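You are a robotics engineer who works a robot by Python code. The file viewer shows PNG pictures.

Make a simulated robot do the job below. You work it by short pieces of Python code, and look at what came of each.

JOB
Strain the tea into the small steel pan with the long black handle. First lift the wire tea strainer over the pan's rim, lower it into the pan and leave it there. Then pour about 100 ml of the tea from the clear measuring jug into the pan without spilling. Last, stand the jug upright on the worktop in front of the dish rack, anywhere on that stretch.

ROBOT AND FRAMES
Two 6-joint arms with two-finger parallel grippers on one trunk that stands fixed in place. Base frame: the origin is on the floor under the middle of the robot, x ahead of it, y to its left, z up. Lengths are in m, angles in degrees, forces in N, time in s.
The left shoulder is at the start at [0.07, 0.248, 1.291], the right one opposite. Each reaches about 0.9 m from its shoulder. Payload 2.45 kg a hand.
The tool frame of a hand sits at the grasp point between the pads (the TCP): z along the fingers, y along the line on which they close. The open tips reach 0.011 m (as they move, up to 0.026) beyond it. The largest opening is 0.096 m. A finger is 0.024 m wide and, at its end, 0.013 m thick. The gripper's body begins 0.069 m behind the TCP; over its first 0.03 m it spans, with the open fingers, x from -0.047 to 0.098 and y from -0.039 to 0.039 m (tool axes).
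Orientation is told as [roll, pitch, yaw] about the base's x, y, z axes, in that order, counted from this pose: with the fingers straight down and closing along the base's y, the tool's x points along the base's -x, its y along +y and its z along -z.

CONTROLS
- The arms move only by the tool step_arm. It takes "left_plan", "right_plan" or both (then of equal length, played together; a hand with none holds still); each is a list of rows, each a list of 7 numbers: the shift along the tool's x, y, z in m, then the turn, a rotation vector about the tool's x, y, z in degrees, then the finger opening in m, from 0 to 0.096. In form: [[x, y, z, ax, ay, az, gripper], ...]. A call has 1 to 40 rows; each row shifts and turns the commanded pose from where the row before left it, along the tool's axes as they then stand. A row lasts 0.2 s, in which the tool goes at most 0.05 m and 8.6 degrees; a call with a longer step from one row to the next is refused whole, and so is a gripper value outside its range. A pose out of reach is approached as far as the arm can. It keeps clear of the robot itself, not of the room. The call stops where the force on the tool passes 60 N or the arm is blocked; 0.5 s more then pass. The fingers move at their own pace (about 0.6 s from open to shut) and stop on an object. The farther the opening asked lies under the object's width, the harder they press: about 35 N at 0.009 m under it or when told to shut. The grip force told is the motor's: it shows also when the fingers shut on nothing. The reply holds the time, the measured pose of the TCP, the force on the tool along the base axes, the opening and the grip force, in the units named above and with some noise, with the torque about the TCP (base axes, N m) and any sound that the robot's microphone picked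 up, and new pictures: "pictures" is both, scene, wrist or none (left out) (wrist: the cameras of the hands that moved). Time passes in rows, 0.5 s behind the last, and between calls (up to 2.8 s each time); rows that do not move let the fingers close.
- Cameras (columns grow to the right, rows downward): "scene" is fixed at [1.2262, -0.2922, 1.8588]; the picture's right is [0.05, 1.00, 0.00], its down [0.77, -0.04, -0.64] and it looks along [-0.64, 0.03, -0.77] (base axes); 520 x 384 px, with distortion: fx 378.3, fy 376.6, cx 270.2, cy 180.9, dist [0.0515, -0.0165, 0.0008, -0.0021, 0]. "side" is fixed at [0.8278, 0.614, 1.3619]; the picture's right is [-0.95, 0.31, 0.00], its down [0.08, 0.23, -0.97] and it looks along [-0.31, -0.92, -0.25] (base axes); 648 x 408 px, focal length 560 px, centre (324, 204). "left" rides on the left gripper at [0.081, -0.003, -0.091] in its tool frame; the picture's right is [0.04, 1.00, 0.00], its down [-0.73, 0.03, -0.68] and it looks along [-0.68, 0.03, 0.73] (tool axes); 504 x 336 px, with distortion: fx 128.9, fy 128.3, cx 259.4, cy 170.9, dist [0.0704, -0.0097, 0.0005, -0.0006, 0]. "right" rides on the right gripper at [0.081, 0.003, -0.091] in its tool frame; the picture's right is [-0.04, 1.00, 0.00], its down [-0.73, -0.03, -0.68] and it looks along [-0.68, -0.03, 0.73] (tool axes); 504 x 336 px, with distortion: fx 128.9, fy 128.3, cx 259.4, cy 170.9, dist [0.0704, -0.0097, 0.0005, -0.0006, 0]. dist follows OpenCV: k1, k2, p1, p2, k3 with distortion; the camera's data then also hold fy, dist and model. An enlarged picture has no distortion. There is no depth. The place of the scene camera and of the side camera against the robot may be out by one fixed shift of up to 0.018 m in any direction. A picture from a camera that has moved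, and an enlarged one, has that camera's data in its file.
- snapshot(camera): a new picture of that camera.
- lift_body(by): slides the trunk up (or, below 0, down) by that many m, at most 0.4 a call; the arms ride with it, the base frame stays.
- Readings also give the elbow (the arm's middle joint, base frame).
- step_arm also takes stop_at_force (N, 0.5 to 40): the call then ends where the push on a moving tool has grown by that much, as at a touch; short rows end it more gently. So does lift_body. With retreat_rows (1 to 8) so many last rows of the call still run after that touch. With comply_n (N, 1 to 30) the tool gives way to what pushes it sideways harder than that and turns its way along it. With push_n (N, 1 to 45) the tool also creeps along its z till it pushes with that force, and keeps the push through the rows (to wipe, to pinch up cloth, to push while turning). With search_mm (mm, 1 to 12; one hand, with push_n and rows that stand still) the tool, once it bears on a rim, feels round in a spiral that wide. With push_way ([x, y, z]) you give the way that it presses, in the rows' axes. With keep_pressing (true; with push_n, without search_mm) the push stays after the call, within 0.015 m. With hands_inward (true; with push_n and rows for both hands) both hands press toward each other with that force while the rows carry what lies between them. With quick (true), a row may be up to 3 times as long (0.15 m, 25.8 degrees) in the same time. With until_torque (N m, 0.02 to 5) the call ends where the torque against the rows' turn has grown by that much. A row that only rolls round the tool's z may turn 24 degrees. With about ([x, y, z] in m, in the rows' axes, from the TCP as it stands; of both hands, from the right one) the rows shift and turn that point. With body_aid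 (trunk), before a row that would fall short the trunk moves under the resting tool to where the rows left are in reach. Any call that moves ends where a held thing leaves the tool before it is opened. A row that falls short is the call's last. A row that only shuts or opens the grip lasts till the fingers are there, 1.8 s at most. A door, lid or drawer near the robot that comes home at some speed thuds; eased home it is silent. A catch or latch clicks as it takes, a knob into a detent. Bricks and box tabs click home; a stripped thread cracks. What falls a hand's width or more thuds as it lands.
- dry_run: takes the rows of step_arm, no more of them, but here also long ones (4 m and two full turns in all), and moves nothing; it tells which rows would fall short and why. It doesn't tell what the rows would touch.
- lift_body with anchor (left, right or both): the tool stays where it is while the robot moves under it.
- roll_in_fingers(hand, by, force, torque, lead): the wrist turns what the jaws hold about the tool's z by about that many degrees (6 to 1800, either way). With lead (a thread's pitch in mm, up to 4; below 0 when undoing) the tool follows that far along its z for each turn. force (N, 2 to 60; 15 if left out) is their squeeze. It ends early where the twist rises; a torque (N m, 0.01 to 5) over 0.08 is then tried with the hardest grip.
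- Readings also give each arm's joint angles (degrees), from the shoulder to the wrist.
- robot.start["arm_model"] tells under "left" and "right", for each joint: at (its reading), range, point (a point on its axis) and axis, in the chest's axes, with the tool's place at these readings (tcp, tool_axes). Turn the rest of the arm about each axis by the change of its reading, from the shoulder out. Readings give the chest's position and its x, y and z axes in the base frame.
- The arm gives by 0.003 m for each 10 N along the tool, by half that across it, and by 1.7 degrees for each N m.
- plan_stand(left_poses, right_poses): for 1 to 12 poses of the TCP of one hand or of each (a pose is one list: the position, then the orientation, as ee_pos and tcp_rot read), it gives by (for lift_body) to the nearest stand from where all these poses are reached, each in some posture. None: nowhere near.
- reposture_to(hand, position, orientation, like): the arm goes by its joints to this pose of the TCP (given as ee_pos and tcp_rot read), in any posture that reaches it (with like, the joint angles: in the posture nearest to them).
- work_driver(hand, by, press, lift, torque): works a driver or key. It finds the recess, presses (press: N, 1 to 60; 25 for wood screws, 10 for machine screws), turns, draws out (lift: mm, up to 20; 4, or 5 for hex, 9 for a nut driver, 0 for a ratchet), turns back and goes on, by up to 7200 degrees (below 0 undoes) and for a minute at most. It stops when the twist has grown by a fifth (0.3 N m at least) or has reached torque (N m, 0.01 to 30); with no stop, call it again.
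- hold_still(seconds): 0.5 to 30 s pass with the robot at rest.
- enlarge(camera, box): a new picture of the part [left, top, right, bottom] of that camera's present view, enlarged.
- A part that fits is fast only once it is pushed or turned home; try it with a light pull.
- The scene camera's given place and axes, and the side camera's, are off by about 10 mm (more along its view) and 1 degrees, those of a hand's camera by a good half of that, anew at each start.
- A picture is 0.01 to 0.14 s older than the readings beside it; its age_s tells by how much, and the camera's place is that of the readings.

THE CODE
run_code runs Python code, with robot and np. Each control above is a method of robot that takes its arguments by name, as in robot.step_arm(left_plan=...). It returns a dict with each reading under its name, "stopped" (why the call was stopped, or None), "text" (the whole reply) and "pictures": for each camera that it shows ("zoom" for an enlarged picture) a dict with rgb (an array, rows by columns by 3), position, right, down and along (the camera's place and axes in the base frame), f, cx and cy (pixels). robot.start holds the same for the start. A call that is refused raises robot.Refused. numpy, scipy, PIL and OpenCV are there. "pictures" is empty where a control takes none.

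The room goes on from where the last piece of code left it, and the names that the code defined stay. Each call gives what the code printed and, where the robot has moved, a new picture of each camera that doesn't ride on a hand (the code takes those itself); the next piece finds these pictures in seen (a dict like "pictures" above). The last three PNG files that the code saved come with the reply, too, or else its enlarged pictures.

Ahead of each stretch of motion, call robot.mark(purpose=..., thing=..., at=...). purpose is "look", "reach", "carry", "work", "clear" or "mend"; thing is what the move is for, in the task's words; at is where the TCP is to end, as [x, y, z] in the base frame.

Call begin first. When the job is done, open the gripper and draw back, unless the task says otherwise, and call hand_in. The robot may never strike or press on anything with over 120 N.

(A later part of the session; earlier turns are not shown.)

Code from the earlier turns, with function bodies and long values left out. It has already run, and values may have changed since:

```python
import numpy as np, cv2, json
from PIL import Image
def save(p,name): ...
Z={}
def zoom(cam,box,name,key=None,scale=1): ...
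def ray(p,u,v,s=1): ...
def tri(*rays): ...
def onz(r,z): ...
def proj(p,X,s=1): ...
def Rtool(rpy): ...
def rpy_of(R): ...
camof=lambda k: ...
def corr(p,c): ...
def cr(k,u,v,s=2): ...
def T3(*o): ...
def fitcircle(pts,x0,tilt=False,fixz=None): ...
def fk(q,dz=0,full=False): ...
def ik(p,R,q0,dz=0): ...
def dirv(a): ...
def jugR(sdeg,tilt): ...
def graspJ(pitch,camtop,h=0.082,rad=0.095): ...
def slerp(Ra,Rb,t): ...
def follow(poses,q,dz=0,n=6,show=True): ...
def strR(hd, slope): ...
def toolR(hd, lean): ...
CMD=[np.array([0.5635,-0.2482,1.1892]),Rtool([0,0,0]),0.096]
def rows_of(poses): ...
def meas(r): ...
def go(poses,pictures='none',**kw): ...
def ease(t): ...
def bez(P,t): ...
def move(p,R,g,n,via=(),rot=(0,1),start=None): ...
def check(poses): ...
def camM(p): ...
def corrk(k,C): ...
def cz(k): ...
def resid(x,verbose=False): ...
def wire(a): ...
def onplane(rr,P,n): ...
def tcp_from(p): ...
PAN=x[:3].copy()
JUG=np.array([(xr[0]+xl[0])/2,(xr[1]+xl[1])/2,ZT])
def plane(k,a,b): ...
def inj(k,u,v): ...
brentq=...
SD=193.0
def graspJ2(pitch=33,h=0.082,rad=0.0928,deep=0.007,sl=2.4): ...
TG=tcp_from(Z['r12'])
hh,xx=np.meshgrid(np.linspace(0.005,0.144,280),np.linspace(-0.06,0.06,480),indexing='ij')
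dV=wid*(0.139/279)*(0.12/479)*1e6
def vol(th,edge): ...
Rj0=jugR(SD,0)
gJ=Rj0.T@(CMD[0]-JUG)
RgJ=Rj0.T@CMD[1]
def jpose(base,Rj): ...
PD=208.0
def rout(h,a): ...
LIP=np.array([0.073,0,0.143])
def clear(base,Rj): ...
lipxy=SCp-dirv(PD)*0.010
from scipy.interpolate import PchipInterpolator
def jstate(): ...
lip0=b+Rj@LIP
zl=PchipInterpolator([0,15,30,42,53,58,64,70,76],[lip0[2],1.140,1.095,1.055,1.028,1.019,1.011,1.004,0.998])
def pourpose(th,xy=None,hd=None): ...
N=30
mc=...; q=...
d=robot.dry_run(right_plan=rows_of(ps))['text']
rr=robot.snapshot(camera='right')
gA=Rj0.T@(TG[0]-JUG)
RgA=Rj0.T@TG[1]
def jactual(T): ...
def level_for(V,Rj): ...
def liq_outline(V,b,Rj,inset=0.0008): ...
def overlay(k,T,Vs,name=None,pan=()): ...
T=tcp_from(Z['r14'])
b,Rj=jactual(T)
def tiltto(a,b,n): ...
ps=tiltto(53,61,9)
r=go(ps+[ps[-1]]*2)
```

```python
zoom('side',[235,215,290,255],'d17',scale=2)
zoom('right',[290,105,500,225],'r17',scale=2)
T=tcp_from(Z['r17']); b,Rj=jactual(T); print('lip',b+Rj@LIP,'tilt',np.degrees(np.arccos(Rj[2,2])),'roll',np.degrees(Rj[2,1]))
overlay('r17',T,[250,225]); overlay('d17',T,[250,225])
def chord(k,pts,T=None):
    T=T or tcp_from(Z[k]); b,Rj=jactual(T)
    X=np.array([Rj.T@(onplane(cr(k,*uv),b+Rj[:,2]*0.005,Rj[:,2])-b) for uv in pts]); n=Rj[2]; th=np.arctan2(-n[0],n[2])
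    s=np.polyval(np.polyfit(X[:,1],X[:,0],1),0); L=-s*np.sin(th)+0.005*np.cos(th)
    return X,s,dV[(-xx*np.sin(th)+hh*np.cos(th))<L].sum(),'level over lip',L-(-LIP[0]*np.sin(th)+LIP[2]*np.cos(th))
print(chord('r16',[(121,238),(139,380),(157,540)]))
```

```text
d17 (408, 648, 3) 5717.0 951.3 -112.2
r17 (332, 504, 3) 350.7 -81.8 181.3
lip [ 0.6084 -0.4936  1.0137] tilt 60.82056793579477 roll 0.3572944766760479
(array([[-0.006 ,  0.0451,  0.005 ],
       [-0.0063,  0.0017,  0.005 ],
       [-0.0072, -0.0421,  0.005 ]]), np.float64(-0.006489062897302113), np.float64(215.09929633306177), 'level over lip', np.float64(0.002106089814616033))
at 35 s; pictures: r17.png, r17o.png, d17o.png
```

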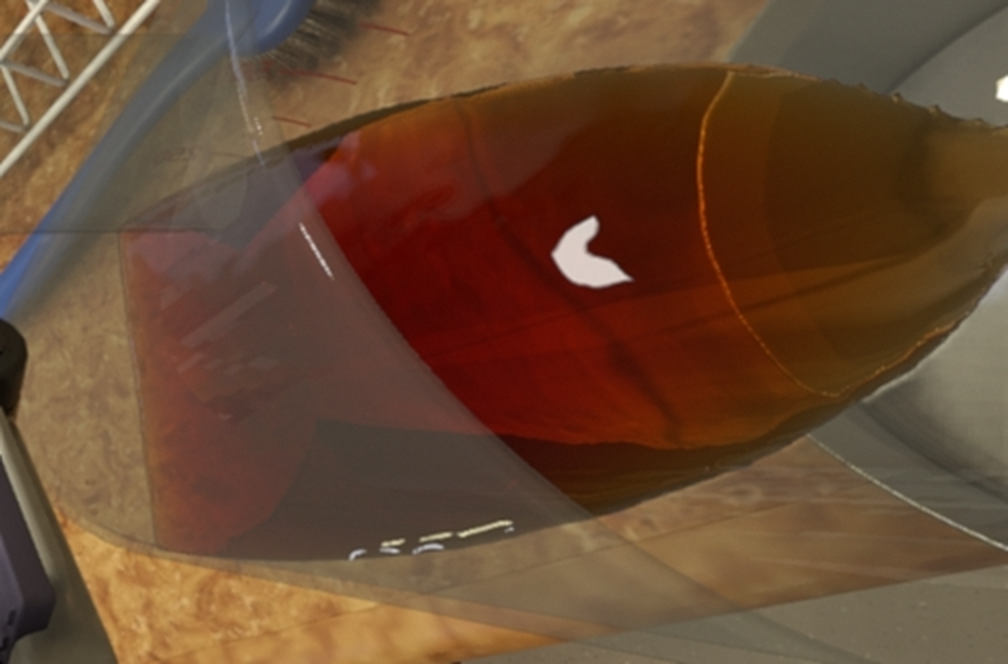

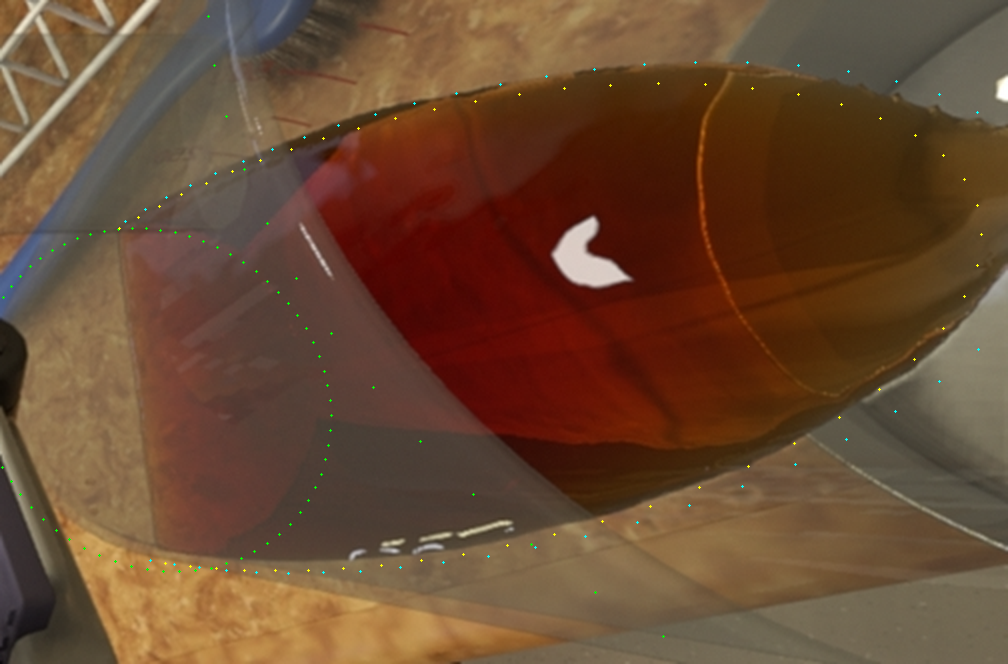

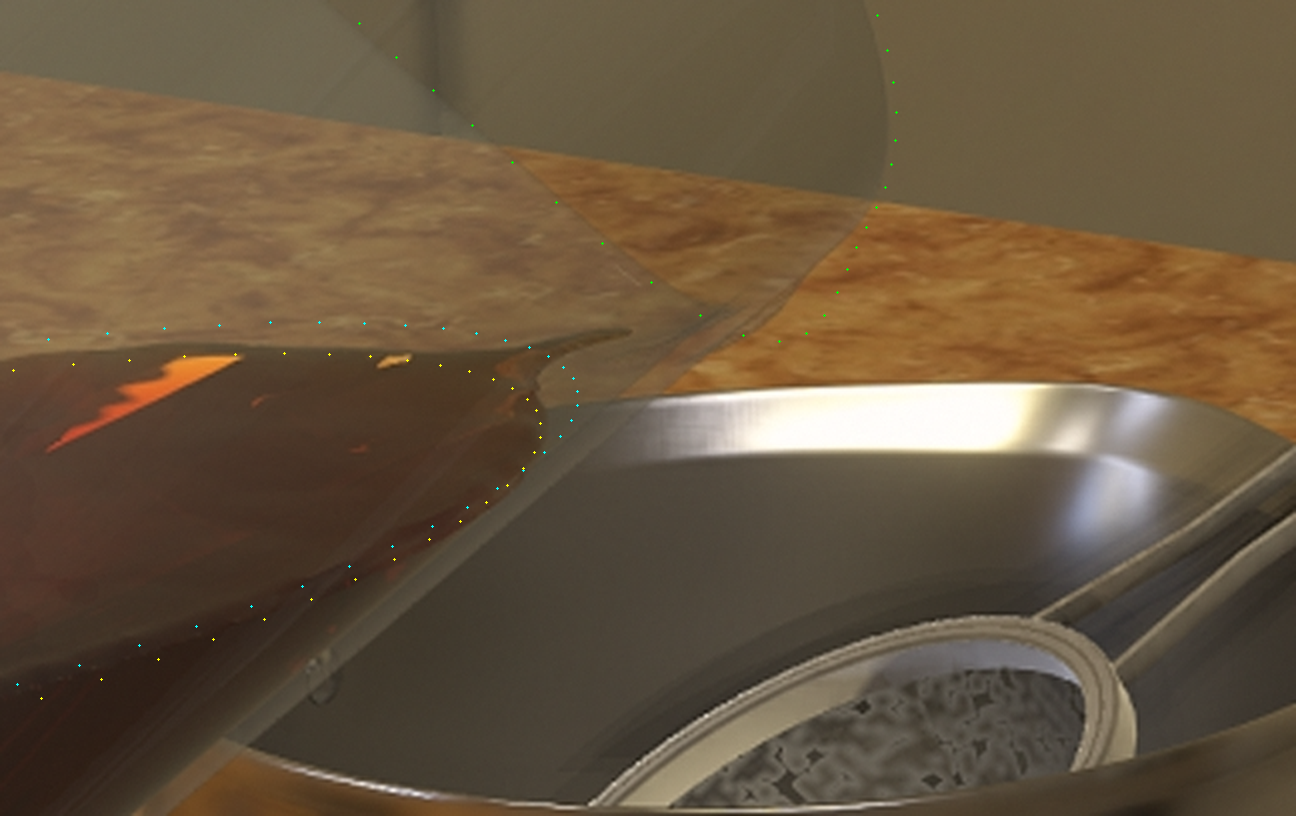

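```python
robot.mark(purpose='work',thing='pour tea from the clear measuring jug through the strainer',at=pourpose(66)[0].tolist())
ps=tiltto(61,66,7)
r=go(ps+[ps[-1]]*3)
zoom('side',[200,195,320,285],'d18',scale=2)
zoom('right',[290,105,500,225],'r18',scale=2)
zoom('scene',[160,180,245,260],'s18',scale=2)
```

```text
t 37.1 stopped None pos [ 0.7133 -0.4335  1.1381] err [-0.0005 -0.0011  0.0012] roterr [ 0.02  0.06 -0.07]
 F [0.4, -0.3, -3.9] M [0.04, -0.06, 0.01] w 0.0098 gf 34.6 q [123.6, 13.2, 0.0, 101.7, -154.4, -59.5, 51.4] chest [0.0061, -0.0011, 1.2904]
 | right joints allow a turn about the tool's z of: [120.0, -220.0]
d18 (408, 648, 3) 2540.9 614.1 40.8
r18 (332, 504, 3) 350.7 -81.8 181.3
s18 (385, 520, 3) 1817.4 583.4 4.4
at 39 s; pictures: scene, side, d18.png, r18.png, s18.png
```

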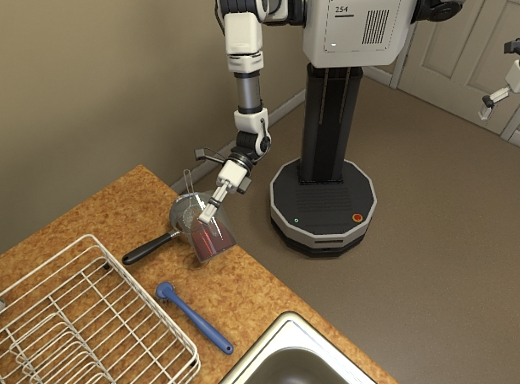

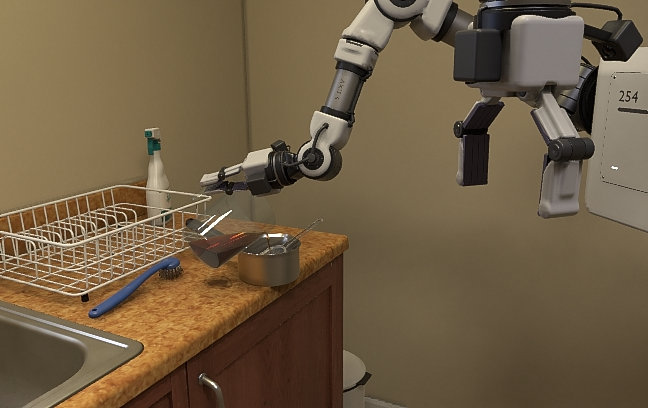

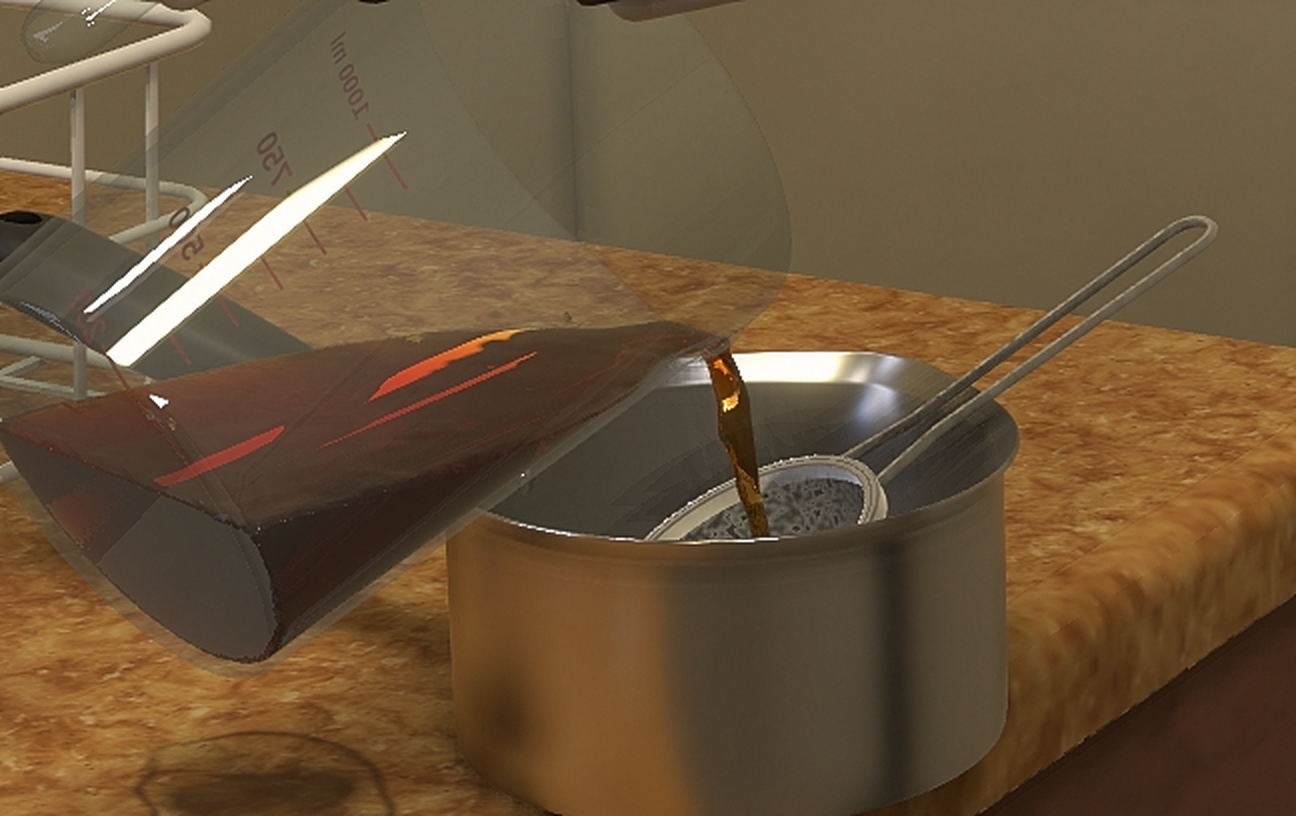

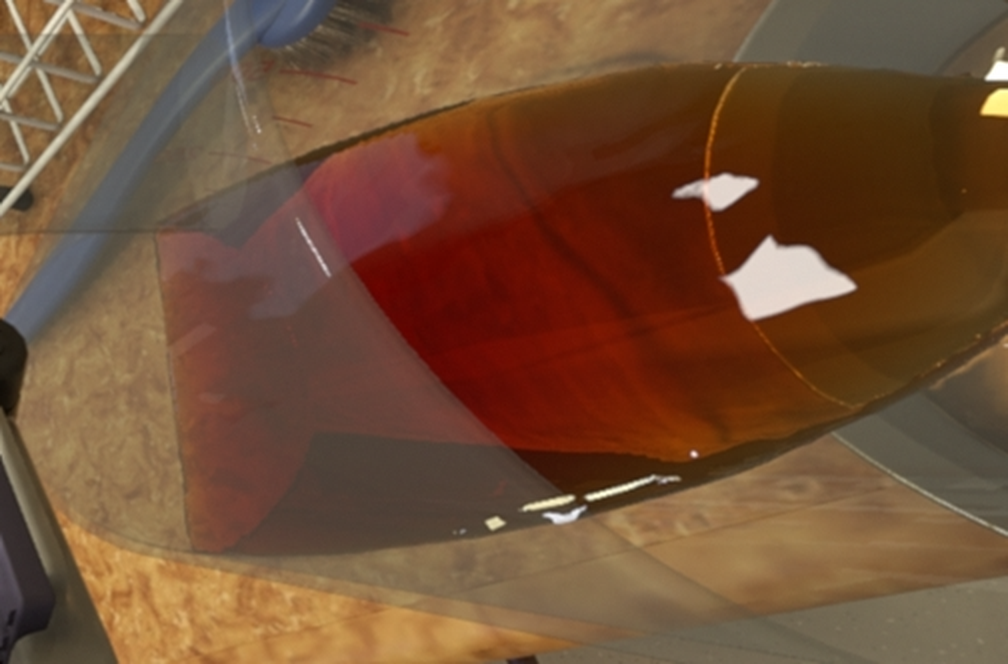

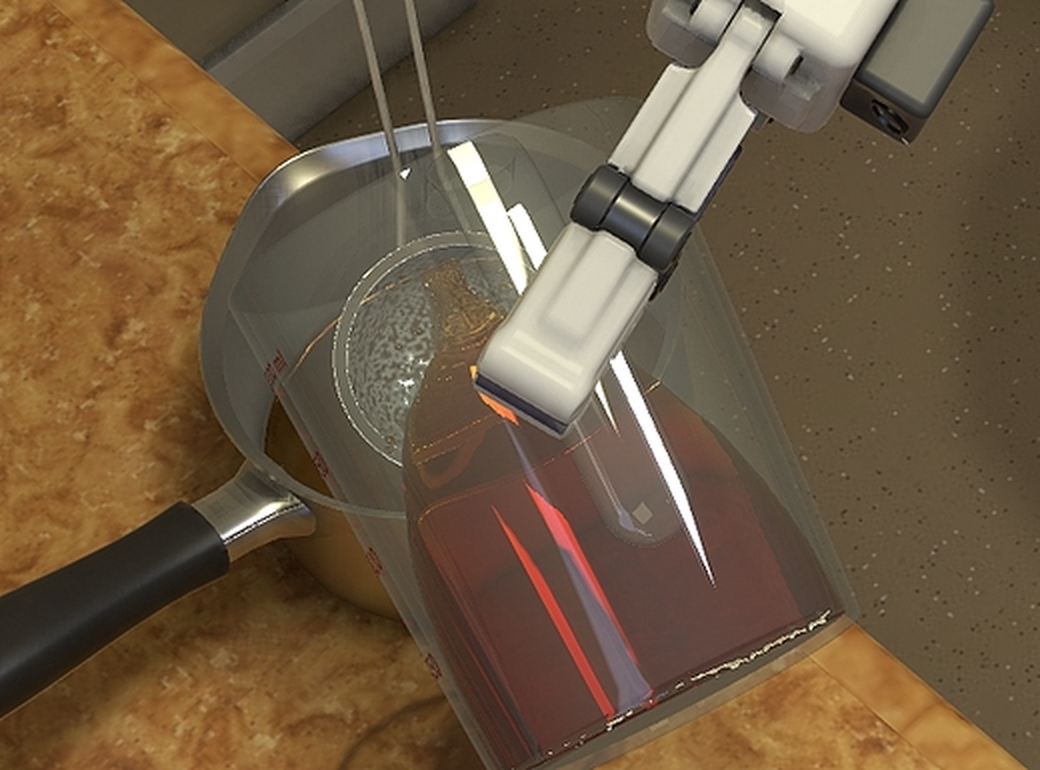

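```python
def chordpts(k,guess=None):
    im=cv2.GaussianBlur(Z[k]['rgb'].astype(np.float32),(0,0),0.8); red=(im[...,0]-im[...,1])/(im.sum(2)+1); out=[]
    gsum=im[...,1]
    for v in range(150,256,8):
        row=gsum[v-2:v+3].mean(0); d=np.gradient(row); lo=int(45+(v-120)*0.1); hi=150
        i=lo+np.argmin(d[lo:hi]); a,b_,c=d[i-1:i+2]; off=0.5*(a-c)/(a-2*b_+c+1e-9)
        out.append(((i+off+0.5)*2-0.5,(v+0.5)*2-0.5))
    out=np.array(out); m=np.median(out[:,0]-0.11*out[:,1]); return out[abs(out[:,0]-0.11*out[:,1]-m)<4]
def est(k):
    p=chordpts(k); T=tcp_from(Z[k]); Rj=jactual(T)[1]; c=chord(k,p,T)
    print(k,'n',len(p),'u',p[len(p)//2].round(1),'tilt',np.degrees(np.arccos(Rj[2,2])).round(2),'s',round(c[1],4),'V',round(c[2],1),'head',round(c[4],4)); return c[2]
for k in('r15','r16','r17','r18'): est(k)
print(chord('r18',[(158,238),(175,390),(191,545)])[1:])
zoom('right',[290,105,500,225],'r19',scale=2); est('r19')
zoom('scene',[162,195,212,240],'s19',scale=2)
Image.open('r15.png').save('r15b.png')
```

```text
r15 n 13 u [108.1 412.5] tilt 52.99 s -0.016 V 222.6 head -0.012
r16 n 12 u [139.  428.5] tilt 60.82 s -0.0077 V 225.8 head 0.0031
r17 n 12 u [139.  428.5] tilt 60.82 s -0.0076 V 225.8 head 0.0031
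r18 n 14 u [172.8 412.5] tilt 66.02 s 0.0024 V 184.4 head 0.0084
(np.float64(0.00345491167145033), np.float64(174.83187695782158), 'level over lip', np.float64(0.007452661865248512))
r19 (332, 504, 3) 350.7 -81.8 181.3
r19 n 14 u [182.2 412.5] tilt 66.01 s 0.0046 V 164.4 head 0.0064
s19 (385, 520, 3) 3229.8 966.4 -119.8
at 43 s; pictures: r19.png, s19.png, r15b.png
```

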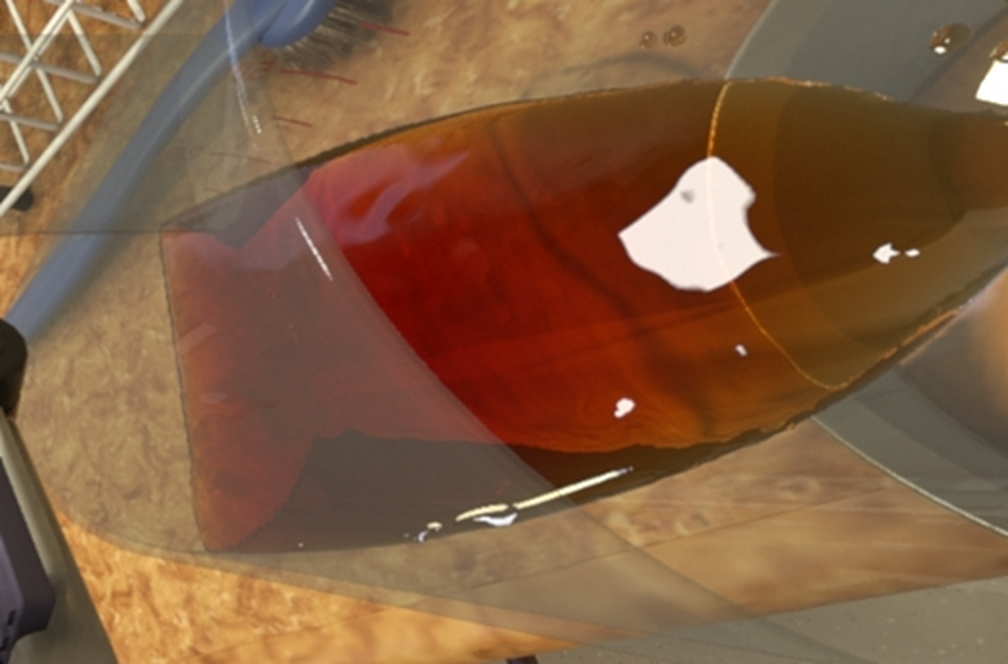

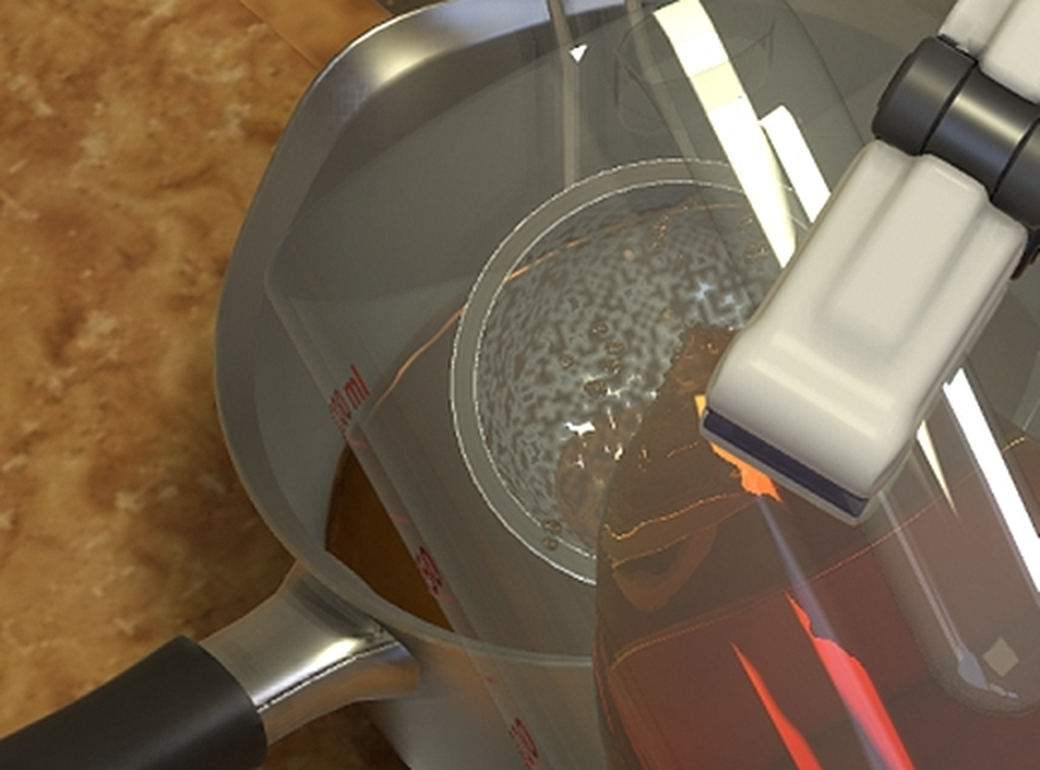

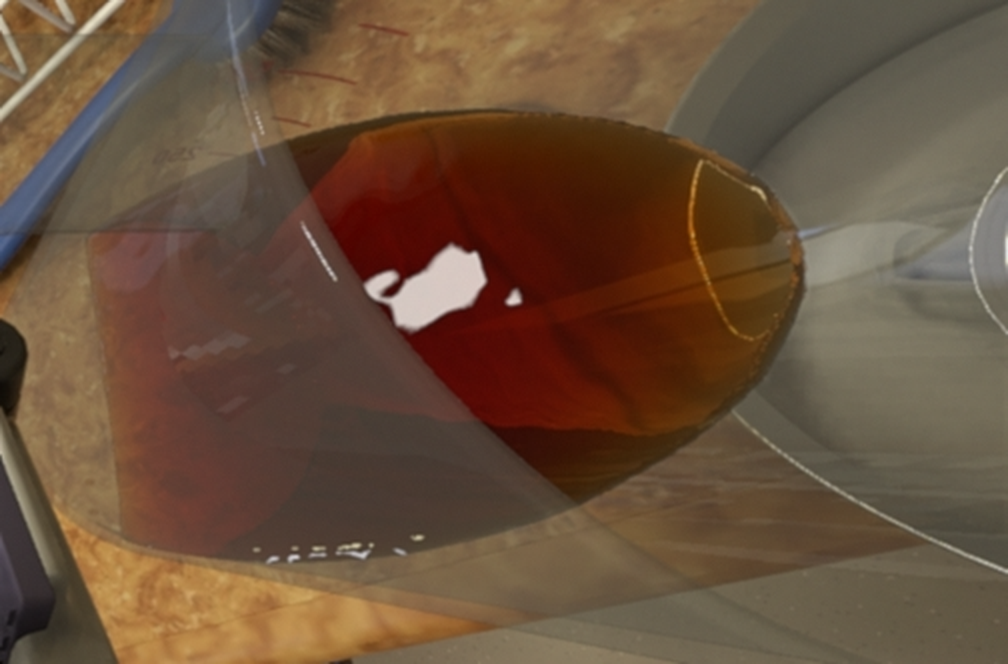

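```python
def look(k):
    rr=robot.enlarge(camera='right',box=[290,105,500,225]); Z[k]=rr['pictures']['zoom']; return est(k)
Va=look('ra')
th1=68.1
robot.mark(purpose='work',thing='pour tea from the clear measuring jug through the strainer',at=pourpose(th1)[0].tolist())
try:
    if Va>136:
        r=go(tiltto(66,th1,4)); cur=th1
        hist=[]
        for i in range(12):
            V=look('rb%d'%i); hist.append(V)
            if np.mean(hist[-2:])<=135 : break
    else: cur=66
finally:
    ps=[pourpose(cur+(53-cur)*f) for f in(0.12,0.32,0.54,0.73,0.87,0.96,1.0)]
    r=go(ps+[ps[-1]]*2)
zoom('side',[200,195,320,285],'d20',scale=2)
zoom('scene',[160,180,245,260],'s20',scale=2)
zoom('right',[290,105,500,225],'r20',scale=2); est('r20')
```

```text
ra n 12 u [185.8 428.5] tilt 66.0 s 0.0049 V 161.8 head 0.0061
t 46.6 stopped None pos [ 0.7089 -0.4355  1.1378] err [-0.0007 -0.0009 -0.001 ] roterr [-0.24  0.21  0.1 ]
 F [0.4, -0.2, -2.5] M [0.05, -0.06, -0.03] w 0.0098 gf 35.1 q [123.7, 14.0, 0.0, 102.6, -156.1, -61.2, 53.5] chest [0.006, -0.0012, 1.2905]
 | right joints allow a turn about the tool's z of: [110.0, -220.0]
rb0 n 11 u [190.3 396.5] tilt 67.98 s 0.0075 V 156.0 head 0.0089
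rb1 n 14 u [192.1 412.5] tilt 67.95 s 0.0079 V 152.4 head 0.0085
rb2 n 6 u [190.1 396.5] tilt 67.94 s 0.0075 V 156.2 head 0.0089
rb3 n 12 u [195.  428.5] tilt 67.94 s 0.0077 V 153.8 head 0.0086
rb4 n 14 u [192.1 412.5] tilt 67.93 s 0.0079 V 152.2 head 0.0085
rb5 n 6 u [198.7 428.5] tilt 67.93 s 0.0079 V 152.5 head 0.0085
rb6 n 11 u [190.5 380.5] tilt 67.94 s 0.0083 V 149.0 head 0.0081
rb7 n 14 u [192.8 412.5] tilt 67.93 s 0.0081 V 150.6 head 0.0083
rb8 n 10 u [198.8 428.5] tilt 67.93 s 0.0086 V 146.3 head 0.0079
rb9 n 13 u [196.6 412.5] tilt 67.94 s 0.0087 V 145.1 head 0.0077
rb10 n 14 u [195.6 412.5] tilt 67.93 s 0.0084 V 147.9 head 0.008
rb11 n 10 u [196.7 412.5] tilt 67.93 s 0.0087 V 145.3 head 0.0077
t 50.2 stopped None pos [ 0.7357 -0.4203  1.1275] err [-0.0009 -0.      0.0014] roterr [ 0.12 -0.41  0.27]
 F [0.1, -0.4, -2.9] M [0.06, -0.1, 0.01] w 0.0098 gf 34.9 q [122.2, 9.1, 0.0, 94.7, -142.9, -49.5, 34.7] chest [0.0062, -0.0009, 1.2904]
 | right joints allow a turn about the tool's z of: [140.0, -200.0]
d20 (408, 648, 3) 2540.9 614.1 40.8
s20 (385, 520, 3) 1817.4 583.4 4.4
r20 (332, 504, 3) 350.7 -81.8 181.3
r20 n 13 u [142.6 412.5] tilt 53.54 s -0.0066 V 158.1 head -0.018
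at 50 s; pictures: scene, side, d20.png, s20.png, r20.png
```

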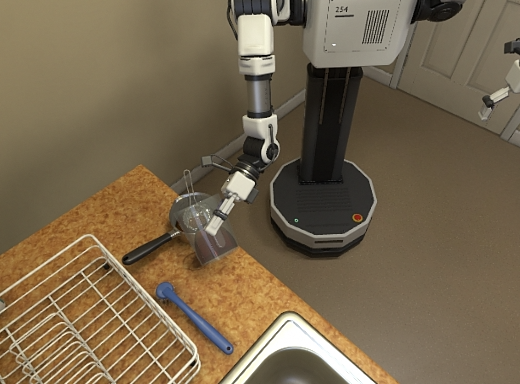

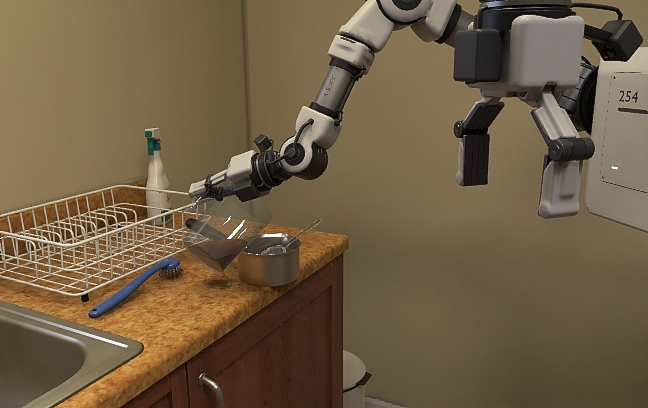

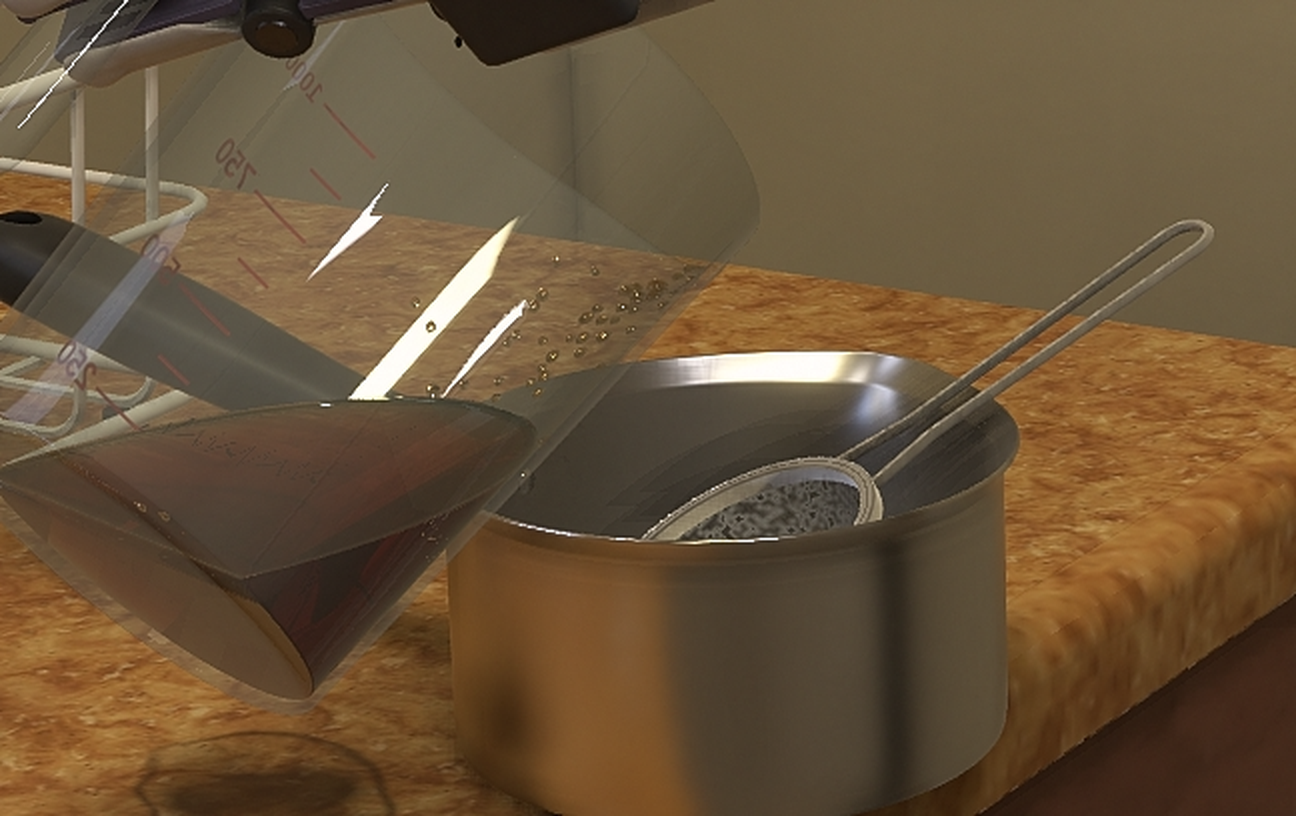

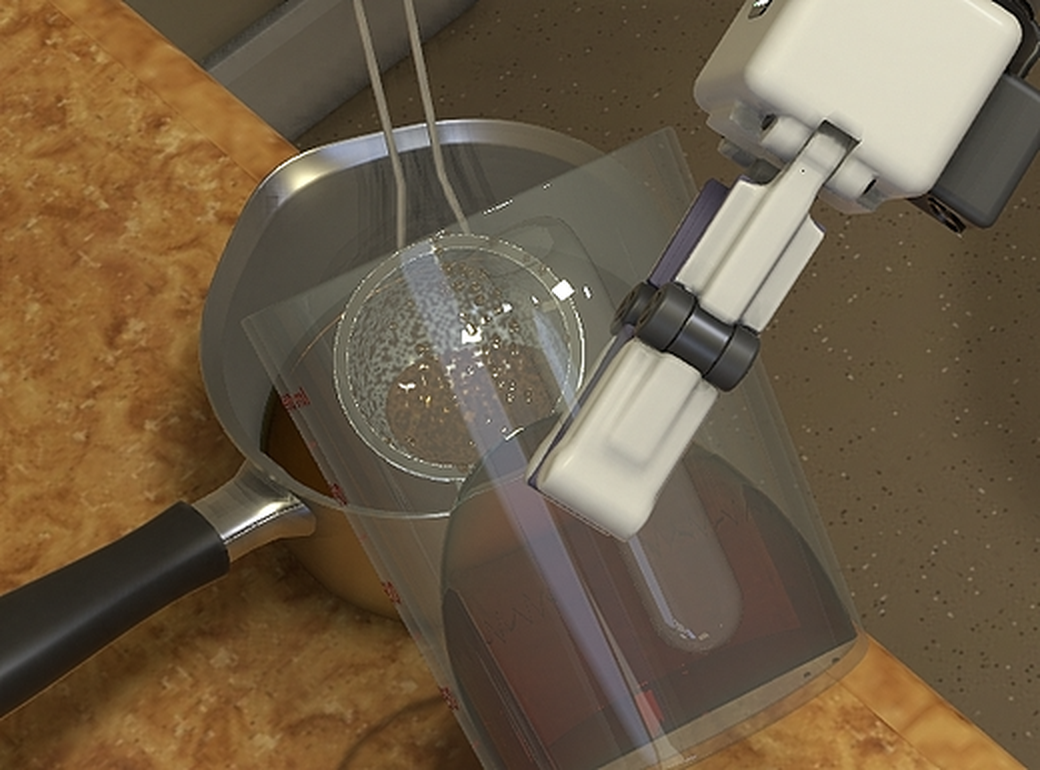

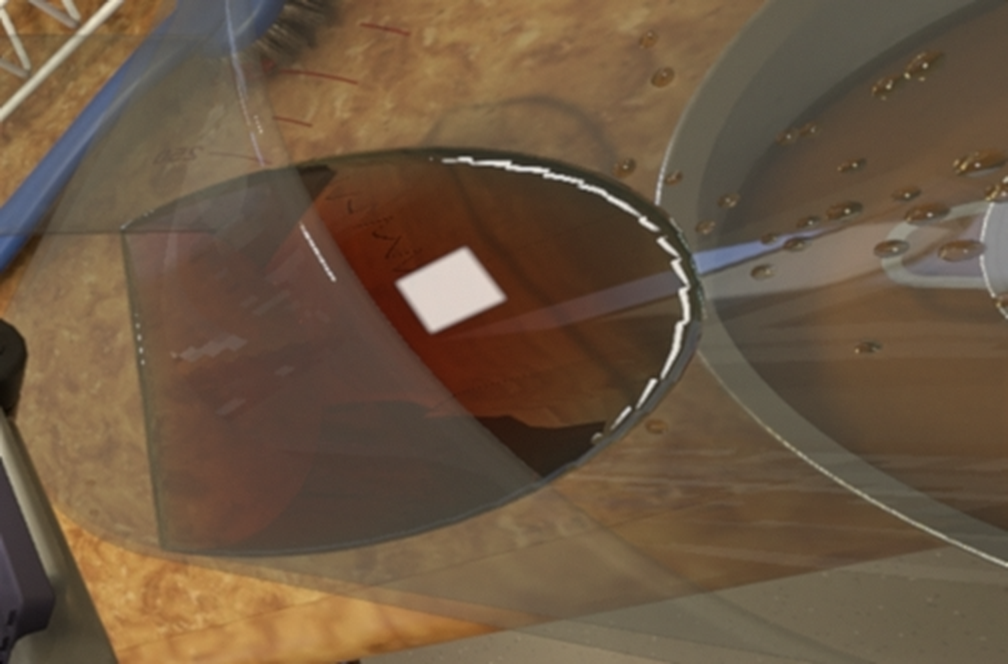

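```python
def wedge(k,chordp,outline,inset=0.0008):
    b,Rj=jactual(tcp_from(Z[k]))
    X=[Rj.T@(onplane(cr(k,*uv),b+Rj[:,2]*0.005,Rj[:,2])-b) for uv in chordp]
    for uv in outline:
        o,d=cr(k,*uv); o=Rj.T@(o-b); d=Rj.T@d
        f=lambda t:np.hypot(*(o+d*t)[:2])-(0.0487-inset+0.057*(o+d*t)[2])
        t0=-(o[:2]@d[:2])/(d[:2]@d[:2]); t=brentq(f,t0,t0+0.3); X.append(o+d*t)
    X=np.array(X); c=X.mean(0); n=np.linalg.svd(X-c)[2][2]; n*=np.sign(n[2]); th=np.arctan2(-n[0],n[2])
    L=(c@n)/np.hypot(n[0],n[2]); V=dV[(-xx*np.sin(th)+hh*np.cos(th))<L].sum()
    print(k,'tilt',np.degrees(th).round(2),'roll',np.degrees(n[1]).round(2),'V',round(V,1),'res',((X-c)@n*1000).round(1),'tip',X[-1])
wedge('r15',[(88,245),(105,400),(121,530)],[(330,127),(480,110),(660,128),(690,440),(580,500),(420,552),(805,262)])
wedge('r20',[(124,240),(142,400),(161,540)],[(300,160),(420,148),(600,182),(620,440),(500,505),(350,547),(703,310)])
zoom('scene',[162,195,222,245],'s21',scale=2)
zoom('side',[175,220,265,280],'d21',scale=2)
zoom('right',[400,60,504,230],'r21',scale=2)
T=tcp_from(Z['r21']); overlay('d21',T,[175,150]); overlay('s21',T,[],pan=[0,100])
```

```text
r15 tilt 53.56 roll -2.24 V 229.6 res [-1.8  0.4  1.8  1.   0.1  0.4 -0.  -0.8 -1.4  0.5] tip [ 0.0535 -0.0031  0.1   ]
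r20 tilt 54.73 roll -2.37 V 156.2 res [-1.8  1.   2.5  0.8  0.2 -0.2  0.9 -0.4 -3.6  0.7] tip [ 0.0525 -0.0064  0.0872]
s21 (385, 520, 3) 2903.5 856.8 -107.7
d21 (408, 648, 3) 3811.3 1031.2 -108.8
r21 (332, 504, 3) 270.7 -5.2 215.3
at 50 s; pictures: r21.png, d21o.png, s21o.png
```

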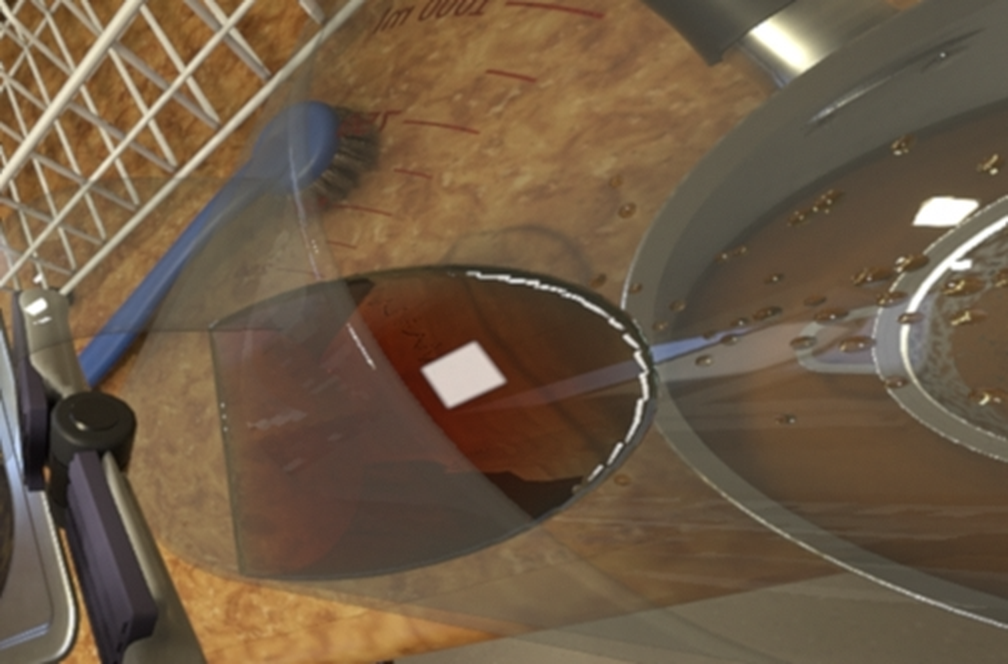

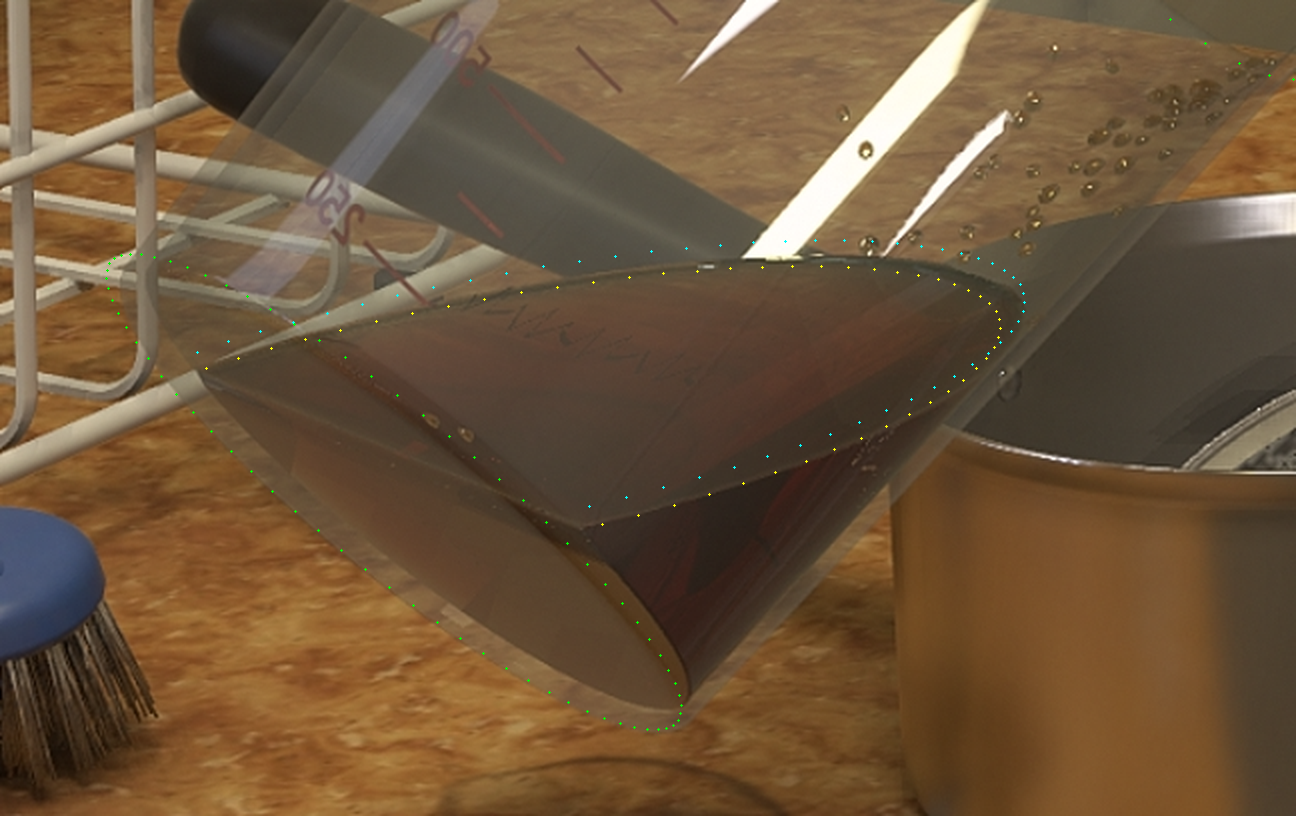

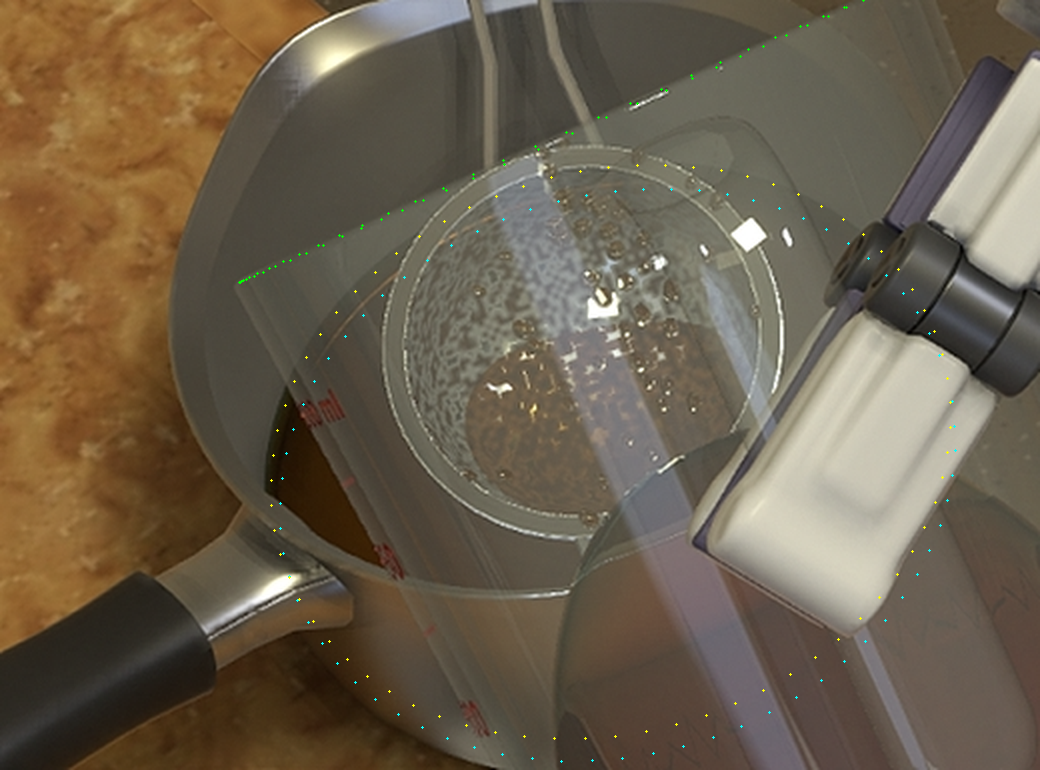

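```python
def crop(k,box,s,name,gain=1.0):
    im=Image.fromarray(np.clip(Z[k]['rgb'].astype(float)*gain,0,255).astype(np.uint8)).crop(box); im=im.resize((im.width*s,im.height*s),Image.BICUBIC); im.save(name); return im
zoom('scene',[160,180,245,260],'s22',scale=2)
a=crop('s16',(95,110,225,260),6,'t1.png',1.8); b=crop('s22',(95,110,225,260),6,'t2.png',1.8)
W=Image.new('RGB',(a.width*2,a.height)); W.paste(a,(0,0)); W.paste(b,(a.width,0)); W.save('cmp1.png')
a=crop('r15',(310,0,504,230),4,'t1.png',1.5); b=crop('r20',(310,0,504,230),4,'t2.png',1.5)
W=Image.new('RGB',(a.width*2,a.height)); W.paste(a,(0,0)); W.paste(b,(a.width,0)); W.save('cmp2.png')
crop('d13',(220,190,420,310),6,'cmp3.png',1.6)
import os
for f in('t1.png','t2.png'): os.remove(f)
```

```text
s22 (385, 520, 3) 1817.4 583.4 4.4
at 50 s; pictures: cmp1.png, cmp2.png, cmp3.png
```

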